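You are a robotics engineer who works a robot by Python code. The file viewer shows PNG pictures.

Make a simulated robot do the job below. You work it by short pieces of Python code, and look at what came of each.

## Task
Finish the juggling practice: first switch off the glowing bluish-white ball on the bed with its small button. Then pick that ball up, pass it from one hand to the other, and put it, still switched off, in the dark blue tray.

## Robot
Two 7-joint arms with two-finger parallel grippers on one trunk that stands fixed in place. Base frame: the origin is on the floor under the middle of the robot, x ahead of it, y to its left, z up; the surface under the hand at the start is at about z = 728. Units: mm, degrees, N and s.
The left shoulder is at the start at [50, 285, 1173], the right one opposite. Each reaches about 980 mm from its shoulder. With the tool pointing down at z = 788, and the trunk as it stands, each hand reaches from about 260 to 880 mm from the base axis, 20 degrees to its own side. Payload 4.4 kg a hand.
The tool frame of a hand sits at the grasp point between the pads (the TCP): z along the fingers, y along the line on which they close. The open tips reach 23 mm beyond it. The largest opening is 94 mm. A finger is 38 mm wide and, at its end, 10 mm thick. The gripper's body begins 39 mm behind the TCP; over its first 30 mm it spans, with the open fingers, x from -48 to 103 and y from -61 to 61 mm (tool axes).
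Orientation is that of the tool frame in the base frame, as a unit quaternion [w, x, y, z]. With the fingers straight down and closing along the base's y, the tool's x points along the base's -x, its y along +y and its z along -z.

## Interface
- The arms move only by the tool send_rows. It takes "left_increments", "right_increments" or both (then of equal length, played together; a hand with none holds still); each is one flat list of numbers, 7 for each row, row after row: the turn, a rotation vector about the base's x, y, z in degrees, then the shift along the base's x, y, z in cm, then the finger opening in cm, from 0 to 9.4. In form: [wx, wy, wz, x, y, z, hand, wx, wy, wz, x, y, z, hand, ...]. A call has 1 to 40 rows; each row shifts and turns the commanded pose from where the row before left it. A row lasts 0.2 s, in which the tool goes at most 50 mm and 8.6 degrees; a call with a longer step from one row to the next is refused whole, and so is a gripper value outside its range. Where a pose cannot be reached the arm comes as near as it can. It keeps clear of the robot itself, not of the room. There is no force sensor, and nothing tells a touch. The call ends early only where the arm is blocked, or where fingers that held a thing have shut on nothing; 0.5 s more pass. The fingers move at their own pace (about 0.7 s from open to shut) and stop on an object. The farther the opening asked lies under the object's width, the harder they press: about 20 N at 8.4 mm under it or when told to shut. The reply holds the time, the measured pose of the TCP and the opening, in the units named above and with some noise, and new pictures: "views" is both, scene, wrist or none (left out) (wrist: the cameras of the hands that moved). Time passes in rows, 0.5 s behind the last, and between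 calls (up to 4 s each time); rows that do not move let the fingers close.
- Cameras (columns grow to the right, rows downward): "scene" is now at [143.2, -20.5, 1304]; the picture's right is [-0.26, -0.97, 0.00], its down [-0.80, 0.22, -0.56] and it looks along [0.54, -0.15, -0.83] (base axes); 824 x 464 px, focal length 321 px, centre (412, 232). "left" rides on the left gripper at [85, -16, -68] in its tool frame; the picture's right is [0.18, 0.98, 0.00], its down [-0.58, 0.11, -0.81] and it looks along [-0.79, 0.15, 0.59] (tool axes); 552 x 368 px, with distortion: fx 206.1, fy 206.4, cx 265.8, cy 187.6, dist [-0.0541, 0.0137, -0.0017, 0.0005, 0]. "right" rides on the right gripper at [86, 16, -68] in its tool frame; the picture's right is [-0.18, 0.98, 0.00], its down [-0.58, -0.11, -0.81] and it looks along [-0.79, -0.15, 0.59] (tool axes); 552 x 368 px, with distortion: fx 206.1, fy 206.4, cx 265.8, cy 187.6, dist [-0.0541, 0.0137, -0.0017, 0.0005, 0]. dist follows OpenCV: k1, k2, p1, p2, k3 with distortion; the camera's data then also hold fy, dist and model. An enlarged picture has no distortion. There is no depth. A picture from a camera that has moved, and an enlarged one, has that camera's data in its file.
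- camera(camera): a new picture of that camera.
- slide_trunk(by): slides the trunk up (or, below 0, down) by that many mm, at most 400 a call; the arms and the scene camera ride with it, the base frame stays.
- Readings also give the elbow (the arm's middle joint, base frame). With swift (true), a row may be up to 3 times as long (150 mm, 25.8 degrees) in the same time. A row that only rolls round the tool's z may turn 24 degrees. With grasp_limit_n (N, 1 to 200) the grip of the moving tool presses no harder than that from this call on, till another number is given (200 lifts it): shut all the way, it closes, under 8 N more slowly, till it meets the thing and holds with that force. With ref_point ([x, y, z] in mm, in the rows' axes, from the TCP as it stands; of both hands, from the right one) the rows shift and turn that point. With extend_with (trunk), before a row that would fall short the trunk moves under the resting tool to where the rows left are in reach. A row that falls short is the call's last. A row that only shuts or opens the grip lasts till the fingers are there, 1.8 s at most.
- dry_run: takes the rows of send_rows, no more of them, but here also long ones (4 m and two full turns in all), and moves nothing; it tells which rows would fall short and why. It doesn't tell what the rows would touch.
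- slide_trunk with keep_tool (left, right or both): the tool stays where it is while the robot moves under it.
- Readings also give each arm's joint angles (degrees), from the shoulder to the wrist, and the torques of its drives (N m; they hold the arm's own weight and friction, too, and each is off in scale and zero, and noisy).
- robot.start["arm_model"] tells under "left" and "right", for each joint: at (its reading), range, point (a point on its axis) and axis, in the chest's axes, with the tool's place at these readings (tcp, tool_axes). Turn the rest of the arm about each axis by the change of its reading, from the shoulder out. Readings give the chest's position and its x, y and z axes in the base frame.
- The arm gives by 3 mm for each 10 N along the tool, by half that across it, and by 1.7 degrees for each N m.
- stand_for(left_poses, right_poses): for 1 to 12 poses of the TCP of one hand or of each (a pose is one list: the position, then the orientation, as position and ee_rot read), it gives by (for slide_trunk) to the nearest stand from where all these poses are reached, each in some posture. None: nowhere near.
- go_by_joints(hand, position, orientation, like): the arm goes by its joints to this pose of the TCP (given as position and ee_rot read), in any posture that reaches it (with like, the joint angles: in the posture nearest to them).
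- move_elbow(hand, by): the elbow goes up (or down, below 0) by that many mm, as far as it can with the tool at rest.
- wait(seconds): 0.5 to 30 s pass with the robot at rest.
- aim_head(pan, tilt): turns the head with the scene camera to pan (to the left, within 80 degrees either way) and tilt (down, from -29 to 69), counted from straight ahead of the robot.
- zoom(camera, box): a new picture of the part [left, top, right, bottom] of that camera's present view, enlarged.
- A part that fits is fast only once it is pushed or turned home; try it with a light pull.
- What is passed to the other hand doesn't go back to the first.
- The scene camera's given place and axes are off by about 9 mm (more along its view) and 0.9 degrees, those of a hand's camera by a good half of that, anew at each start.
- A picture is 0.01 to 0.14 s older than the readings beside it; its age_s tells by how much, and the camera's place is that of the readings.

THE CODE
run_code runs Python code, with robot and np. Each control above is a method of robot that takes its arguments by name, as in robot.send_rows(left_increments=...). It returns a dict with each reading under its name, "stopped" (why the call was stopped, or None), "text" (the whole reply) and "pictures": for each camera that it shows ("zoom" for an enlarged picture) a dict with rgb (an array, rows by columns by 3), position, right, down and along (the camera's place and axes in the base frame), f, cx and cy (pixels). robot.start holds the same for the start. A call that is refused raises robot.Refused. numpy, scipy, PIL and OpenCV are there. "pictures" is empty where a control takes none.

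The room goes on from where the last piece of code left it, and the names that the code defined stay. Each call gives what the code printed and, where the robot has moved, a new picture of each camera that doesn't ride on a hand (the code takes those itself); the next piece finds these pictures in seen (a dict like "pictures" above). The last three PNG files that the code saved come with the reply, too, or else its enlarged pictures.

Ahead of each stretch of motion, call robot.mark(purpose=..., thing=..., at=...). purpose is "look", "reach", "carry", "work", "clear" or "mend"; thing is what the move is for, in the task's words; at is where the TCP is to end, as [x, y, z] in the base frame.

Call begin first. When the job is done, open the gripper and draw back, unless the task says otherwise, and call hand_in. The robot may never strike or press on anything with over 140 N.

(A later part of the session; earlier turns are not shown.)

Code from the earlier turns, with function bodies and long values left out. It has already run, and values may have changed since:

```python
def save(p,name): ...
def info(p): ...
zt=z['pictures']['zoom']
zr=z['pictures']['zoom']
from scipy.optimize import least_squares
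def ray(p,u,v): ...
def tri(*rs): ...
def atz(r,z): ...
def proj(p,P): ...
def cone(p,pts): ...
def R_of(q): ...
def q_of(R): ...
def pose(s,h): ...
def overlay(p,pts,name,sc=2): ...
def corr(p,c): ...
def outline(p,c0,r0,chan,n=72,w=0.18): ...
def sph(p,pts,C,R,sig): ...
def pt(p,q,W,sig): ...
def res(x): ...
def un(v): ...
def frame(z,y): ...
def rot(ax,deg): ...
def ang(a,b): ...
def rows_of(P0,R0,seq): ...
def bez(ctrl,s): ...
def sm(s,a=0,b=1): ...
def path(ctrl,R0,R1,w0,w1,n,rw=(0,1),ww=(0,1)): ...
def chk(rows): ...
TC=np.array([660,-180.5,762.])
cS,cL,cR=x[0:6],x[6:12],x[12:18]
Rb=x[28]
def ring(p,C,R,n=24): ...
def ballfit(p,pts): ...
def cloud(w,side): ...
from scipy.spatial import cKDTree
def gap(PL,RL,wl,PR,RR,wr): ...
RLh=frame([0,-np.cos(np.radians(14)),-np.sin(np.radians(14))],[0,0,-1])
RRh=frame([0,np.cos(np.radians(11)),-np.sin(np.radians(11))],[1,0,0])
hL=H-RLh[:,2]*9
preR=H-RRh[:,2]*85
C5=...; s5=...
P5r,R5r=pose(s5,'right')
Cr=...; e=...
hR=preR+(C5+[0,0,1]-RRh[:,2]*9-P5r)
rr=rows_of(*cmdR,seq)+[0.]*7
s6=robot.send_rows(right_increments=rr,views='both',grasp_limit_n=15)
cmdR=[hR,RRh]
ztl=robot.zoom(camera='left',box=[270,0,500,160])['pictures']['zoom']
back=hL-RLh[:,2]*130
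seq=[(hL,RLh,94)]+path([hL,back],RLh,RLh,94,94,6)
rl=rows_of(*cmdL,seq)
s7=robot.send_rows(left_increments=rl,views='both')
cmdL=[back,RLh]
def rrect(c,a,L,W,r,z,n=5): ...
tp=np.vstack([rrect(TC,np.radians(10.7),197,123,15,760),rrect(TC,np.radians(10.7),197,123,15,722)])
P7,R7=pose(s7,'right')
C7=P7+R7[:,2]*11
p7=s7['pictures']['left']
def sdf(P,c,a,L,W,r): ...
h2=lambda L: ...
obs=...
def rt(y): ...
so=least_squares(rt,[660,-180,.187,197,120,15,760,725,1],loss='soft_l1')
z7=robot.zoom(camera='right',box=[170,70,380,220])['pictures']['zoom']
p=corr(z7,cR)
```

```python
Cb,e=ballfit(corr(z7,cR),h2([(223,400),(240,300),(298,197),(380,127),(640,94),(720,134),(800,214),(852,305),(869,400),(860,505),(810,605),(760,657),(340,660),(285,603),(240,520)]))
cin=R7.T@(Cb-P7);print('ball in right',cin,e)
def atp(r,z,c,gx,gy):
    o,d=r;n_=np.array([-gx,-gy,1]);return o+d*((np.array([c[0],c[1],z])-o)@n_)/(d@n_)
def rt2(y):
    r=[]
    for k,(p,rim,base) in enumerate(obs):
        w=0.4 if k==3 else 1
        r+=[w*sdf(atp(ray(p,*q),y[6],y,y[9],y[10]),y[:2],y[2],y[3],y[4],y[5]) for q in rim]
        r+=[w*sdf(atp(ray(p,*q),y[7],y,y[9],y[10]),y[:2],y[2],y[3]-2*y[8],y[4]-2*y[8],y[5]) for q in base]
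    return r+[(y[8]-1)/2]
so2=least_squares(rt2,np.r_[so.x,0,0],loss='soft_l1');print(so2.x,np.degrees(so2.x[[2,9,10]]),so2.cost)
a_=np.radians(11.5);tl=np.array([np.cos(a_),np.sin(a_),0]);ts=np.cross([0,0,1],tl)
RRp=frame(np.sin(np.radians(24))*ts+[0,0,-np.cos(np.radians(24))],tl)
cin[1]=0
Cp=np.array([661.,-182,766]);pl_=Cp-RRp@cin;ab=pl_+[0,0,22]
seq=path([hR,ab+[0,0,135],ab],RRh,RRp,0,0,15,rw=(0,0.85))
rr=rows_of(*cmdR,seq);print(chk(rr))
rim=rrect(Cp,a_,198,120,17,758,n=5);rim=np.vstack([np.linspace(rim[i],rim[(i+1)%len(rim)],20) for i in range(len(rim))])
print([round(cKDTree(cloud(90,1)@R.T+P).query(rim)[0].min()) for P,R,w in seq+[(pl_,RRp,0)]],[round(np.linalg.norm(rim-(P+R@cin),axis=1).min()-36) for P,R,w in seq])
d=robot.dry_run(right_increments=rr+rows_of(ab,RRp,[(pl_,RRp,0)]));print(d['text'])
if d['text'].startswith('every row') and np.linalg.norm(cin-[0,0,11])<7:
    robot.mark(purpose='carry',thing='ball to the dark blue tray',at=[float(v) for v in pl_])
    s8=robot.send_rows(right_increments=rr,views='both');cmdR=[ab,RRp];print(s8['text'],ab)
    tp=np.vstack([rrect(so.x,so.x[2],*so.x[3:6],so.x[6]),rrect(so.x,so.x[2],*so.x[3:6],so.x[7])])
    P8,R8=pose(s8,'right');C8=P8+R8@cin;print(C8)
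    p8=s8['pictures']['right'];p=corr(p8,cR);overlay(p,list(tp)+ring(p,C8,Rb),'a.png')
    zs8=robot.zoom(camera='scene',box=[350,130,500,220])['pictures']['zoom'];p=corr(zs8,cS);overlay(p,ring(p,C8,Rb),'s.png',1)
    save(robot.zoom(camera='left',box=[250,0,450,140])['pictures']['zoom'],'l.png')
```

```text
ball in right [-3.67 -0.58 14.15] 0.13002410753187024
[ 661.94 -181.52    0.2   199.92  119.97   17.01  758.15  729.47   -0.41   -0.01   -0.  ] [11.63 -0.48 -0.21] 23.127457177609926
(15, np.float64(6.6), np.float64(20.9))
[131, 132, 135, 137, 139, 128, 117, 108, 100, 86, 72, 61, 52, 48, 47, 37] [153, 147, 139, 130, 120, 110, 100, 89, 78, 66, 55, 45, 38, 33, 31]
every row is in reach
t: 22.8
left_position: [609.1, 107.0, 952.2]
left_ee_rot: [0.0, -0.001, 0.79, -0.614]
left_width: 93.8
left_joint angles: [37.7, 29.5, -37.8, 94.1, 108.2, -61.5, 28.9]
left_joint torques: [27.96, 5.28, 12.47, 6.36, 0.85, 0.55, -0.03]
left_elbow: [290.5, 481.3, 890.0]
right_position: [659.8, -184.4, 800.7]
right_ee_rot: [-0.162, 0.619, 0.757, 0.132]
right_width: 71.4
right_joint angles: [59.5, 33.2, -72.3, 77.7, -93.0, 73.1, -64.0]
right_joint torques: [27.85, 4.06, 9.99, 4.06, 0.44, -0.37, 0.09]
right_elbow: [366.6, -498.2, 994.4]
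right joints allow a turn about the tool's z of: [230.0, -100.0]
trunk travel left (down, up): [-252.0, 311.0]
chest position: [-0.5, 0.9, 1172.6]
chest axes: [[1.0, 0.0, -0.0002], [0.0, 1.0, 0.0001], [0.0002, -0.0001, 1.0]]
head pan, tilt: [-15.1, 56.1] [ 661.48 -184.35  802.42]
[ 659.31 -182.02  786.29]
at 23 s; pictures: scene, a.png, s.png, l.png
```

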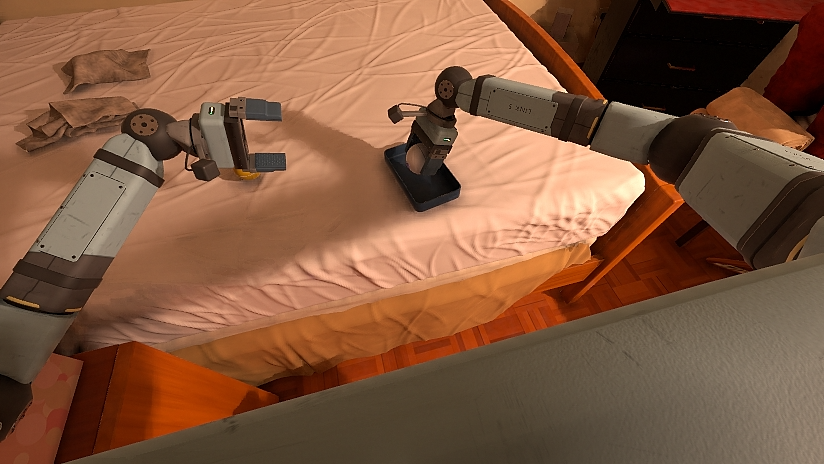

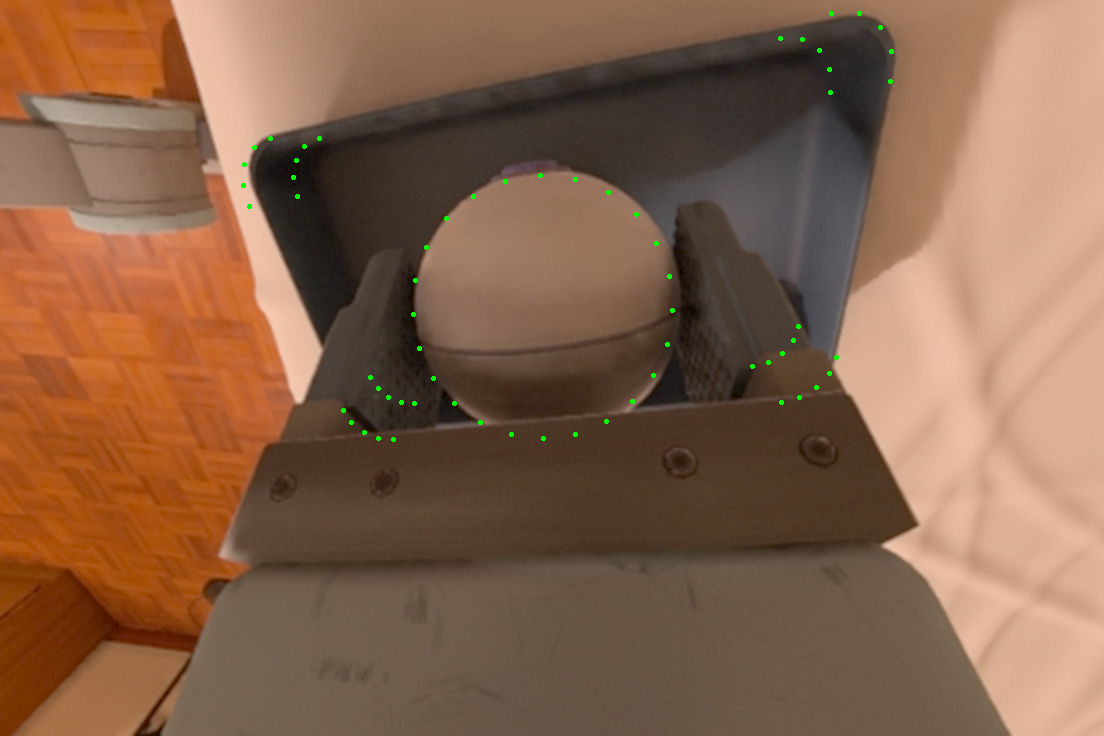

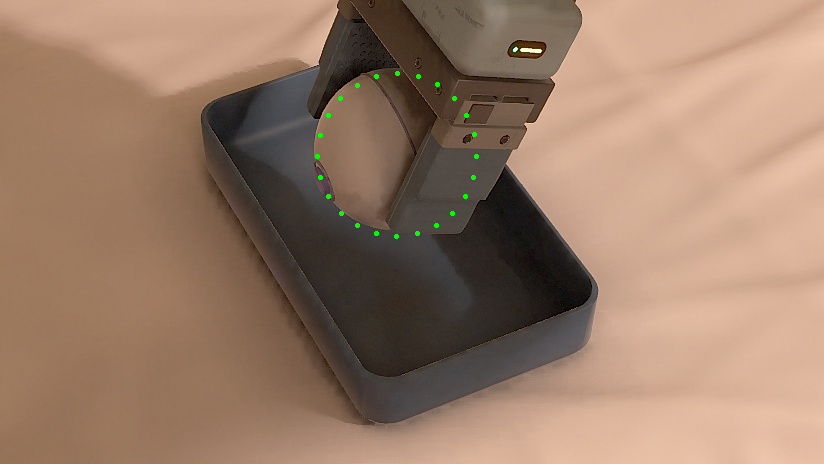

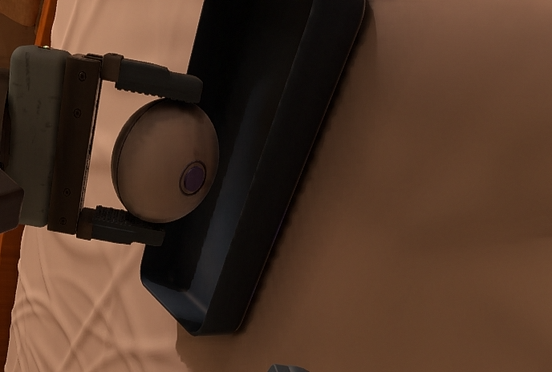

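```python
dn=ab+[0,0,-22.5]
seq=[(ab+[0,0,-d_],RRp,0) for d_ in(7,14,18.5,21,22.5)]
robot.mark(purpose='carry',thing='ball to the dark blue tray',at=[float(v) for v in dn])
s9=robot.send_rows(right_increments=rows_of(*cmdR,seq),views='both');cmdR=[dn,RRp];print(s9['text'],dn)
save(s9['pictures']['right'],'r.png')
zs9=robot.zoom(camera='scene',box=[370,135,480,215])['pictures']['zoom'];overlay(zs9,[],'s.png',1)
zl9=robot.zoom(camera='left',box=[280,10,400,120])['pictures']['zoom'];overlay(zl9,[],'l.png',2)
```

```text
t: 24.0
left_position: [609.1, 107.0, 952.3]
left_ee_rot: [0.0, -0.001, 0.79, -0.614]
left_width: 93.8
left_joint angles: [37.7, 29.5, -37.8, 94.1, 108.2, -61.5, 28.9]
left_joint torques: [27.63, 6.02, 12.89, 6.13, 0.87, 0.57, 0.01]
left_elbow: [290.5, 481.3, 890.0]
right_position: [661.2, -183.2, 777.4]
right_ee_rot: [-0.162, 0.619, 0.757, 0.132]
right_width: 71.4
right_joint angles: [58.2, 32.4, -72.8, 75.7, -93.5, 71.6, -65.6]
right_joint torques: [26.45, 2.27, 10.26, 3.54, 0.35, -0.41, 0.0]
right_elbow: [361.0, -491.7, 986.5]
right joints allow a turn about the tool's z of: [240.0, -100.0]
trunk travel left (down, up): [-252.0, 311.0]
chest position: [-0.5, 1.0, 1172.6]
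chest axes: [[1.0, 0.0, -0.0002], [0.0, 1.0, 0.0001], [0.0002, -0.0001, 1.0]]
head pan, tilt: [-15.1, 56.1] [ 661.48 -184.35  779.92]
at 24 s; pictures: scene, r.png, s.png, l.png
```

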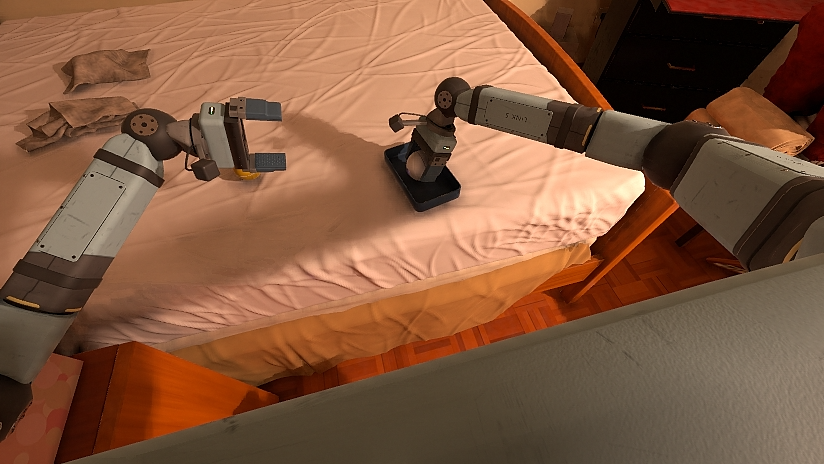

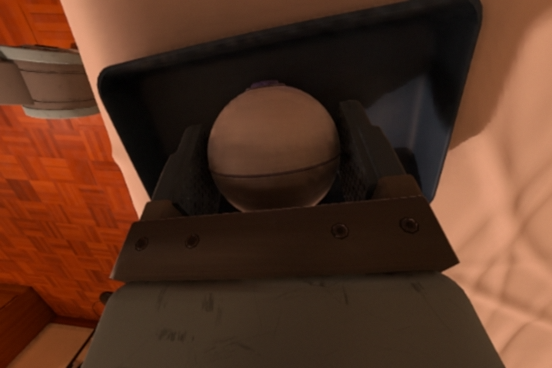

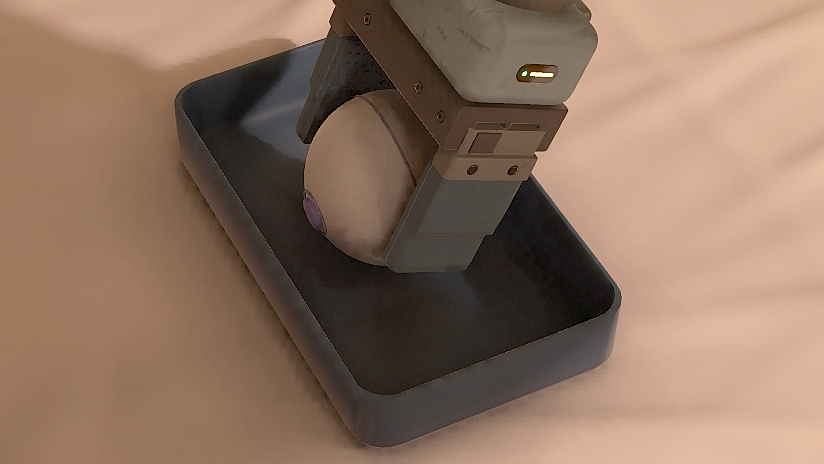

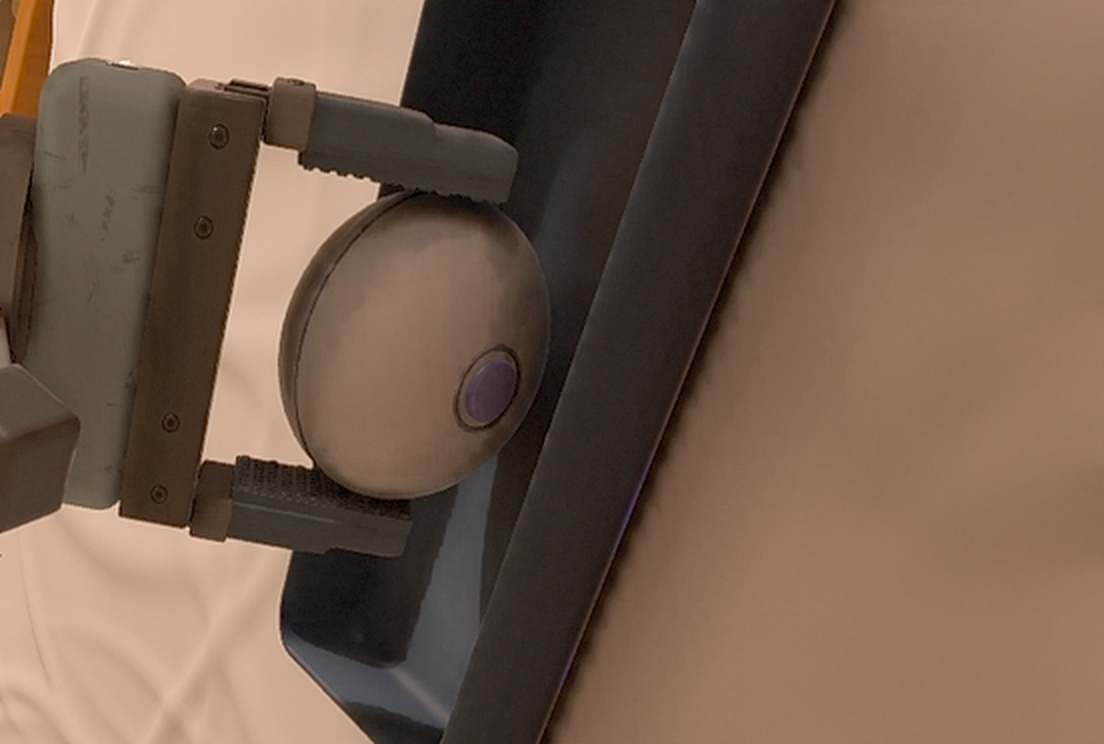

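```python
y=so2.x;e_=np.array([np.cos(y[2]),np.sin(y[2]),0]);c_=np.array([y[0],y[1],0])
for nm,p,qs in[('scene',corr(zt,cS),h2([(450,294),(690,216)])),('left',corr(zl9,cL),h2([(402,686),(432,714)])),('right',corr(p8,cR),h2([(803,140),(796,260)]))]:
    for q in qs:
        print(nm,[(z_,round((atz(ray(p,*q),z_)-c_)@e_,1)) for z_ in(722,726,730,734)])
for nm,p,qs in[('scene',corr(zt,cS),h2([(600,141)])),('left',corr(zl9,cL),h2([(320,690),(360,732)])),('right',corr(p8,cR),h2([(878,150),(853,270)]))]:
    for q in qs:print('rim',nm,[(z_,round((atz(ray(p,*q),z_)-c_)@e_,1)) for z_ in(754,758,762)])
c1=cone(corr(zs9,cS),[(304,175),(315,134),(345,102),(385,89),(335,245),(360,260),(382,265)])
c2=cone(corr(zl9,cL),h2([(279,360),(300,272),(350,215),(530,240),(550,320),(530,405),(470,474),(400,498),(330,480),(290,425)]))
print(tri(c1[0],c2[0]))
```

```text
scene [(722, np.float64(102.5)), (726, np.float64(98.5)), (730, np.float64(94.5)), (734, np.float64(90.5))]
scene [(722, np.float64(101.0)), (726, np.float64(97.0)), (730, np.float64(92.9)), (734, np.float64(88.9))]
left [(722, np.float64(102.2)), (726, np.float64(99.7)), (730, np.float64(97.1)), (734, np.float64(94.6))]
left [(722, np.float64(102.2)), (726, np.float64(99.7)), (730, np.float64(97.2)), (734, np.float64(94.6))]
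right [(722, np.float64(94.9)), (726, np.float64(92.9)), (730, np.float64(91.0)), (734, np.float64(89.1))]
right [(722, np.float64(97.6)), (726, np.float64(95.6)), (730, np.float64(93.7)), (734, np.float64(91.7))]
rim scene [(754, np.float64(103.5)), (758, np.float64(99.3)), (762, np.float64(95.0))]
rim left [(754, np.float64(103.7)), (758, np.float64(100.8)), (762, np.float64(97.9))]
rim left [(754, np.float64(103.9)), (758, np.float64(101.0)), (762, np.float64(98.1))]
rim right [(754, np.float64(101.7)), (758, np.float64(99.2)), (762, np.float64(96.7))]
rim right [(754, np.float64(101.2)), (758, np.float64(98.7)), (762, np.float64(96.2))]
(array([ 659.8 , -180.41,  769.76]), [0.6, 0.6])
at 24 s; pictures: none, as the robot has not moved
```

```python
d2=dn+[0,0,-4.5]
robot.mark(purpose='carry',thing='ball to the dark blue tray',at=[float(v) for v in d2])
s10=robot.send_rows(right_increments=rows_of(*cmdR,[(dn+[0,0,-2.5],RRp,0),(d2,RRp,0)]));cmdR=[d2,RRp]
print(s10['right_position'],s10['right_joint torques'],s10['right_width'],s10['stopped'])
up=d2-RRp[:,2]*70+[0,0,80]
seq=[(d2,RRp,78),(d2,RRp,94)]+path([d2,d2-RRp[:,2]*60,up],RRp,RRp,94,94,7)
rr=rows_of(*cmdR,seq);rr[:6]=[0.]*6;rr[7:13]=[0.]*6;print(chk(rr))
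robot.mark(purpose='clear',thing='ball in the dark blue tray',at=[float(v) for v in up])
s11=robot.send_rows(right_increments=rr,views='both');cmdR=[up,RRp];print(s11['text'])
save(s11['pictures']['right'],'r.png')
zs11=robot.zoom(camera='scene',box=[370,135,480,215])['pictures']['zoom'];save(zs11,'s.png')
```

```text
[661.9, -183.8, 773.3] [27.91, 2.85, 9.71, 3.73, 0.42, -0.4, 0.09] 71.4 None
(9, np.float64(0.0), np.float64(31.2))
t: 27.9
left_position: [608.9, 107.0, 952.3]
left_ee_rot: [0.0, -0.001, 0.79, -0.614]
left_width: 93.8
left_joint angles: [37.6, 29.5, -37.8, 94.1, 108.2, -61.5, 28.9]
left_joint torques: [27.61, 6.4, 12.58, 6.47, 0.84, 0.7, 0.07]
left_elbow: [290.5, 481.3, 890.0]
right_position: [667.6, -210.9, 919.9]
right_ee_rot: [-0.162, 0.619, 0.757, 0.132]
right_width: 93.9
right_joint angles: [66.8, 37.7, -68.7, 83.3, -88.0, 82.1, -60.6]
right_joint torques: [27.04, 2.41, 10.4, 2.21, 0.44, -0.34, 0.0]
right_elbow: [369.3, -525.8, 1044.4]
right joints allow a turn about the tool's z of: [230.0, -110.0]
trunk travel left (down, up): [-252.0, 311.0]
chest position: [-0.6, 1.0, 1172.6]
chest axes: [[1.0, 0.0, 0.0], [0.0, 1.0, 0.0], [0.0, 0.0, 1.0]]
head pan, tilt: [-15.1, 56.1]
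at 28 s; pictures: scene, r.png, s.png
```

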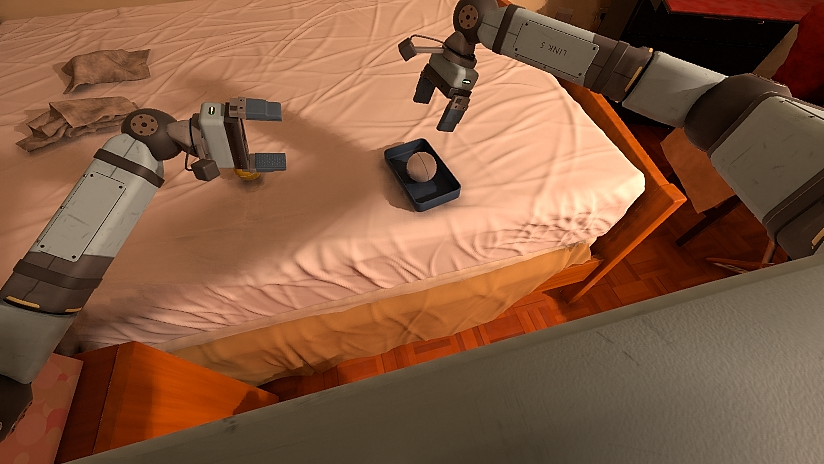

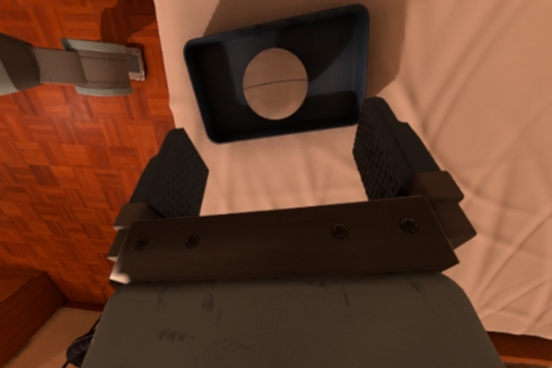

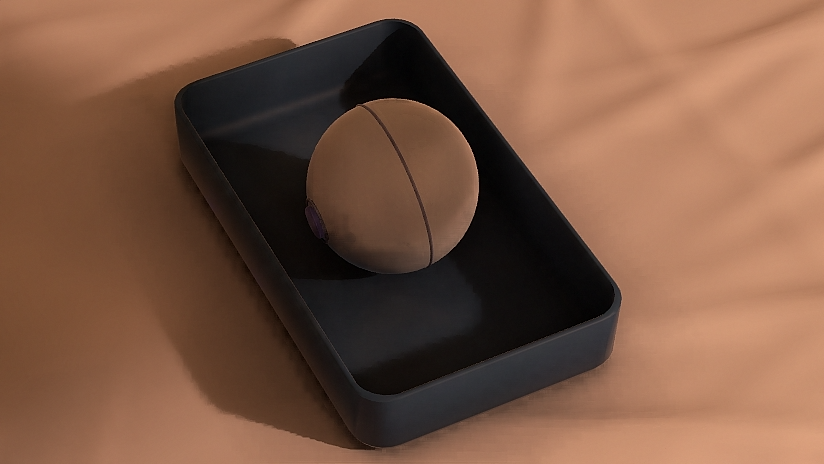

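Request:
hand_in()

```text
Handed in.
```

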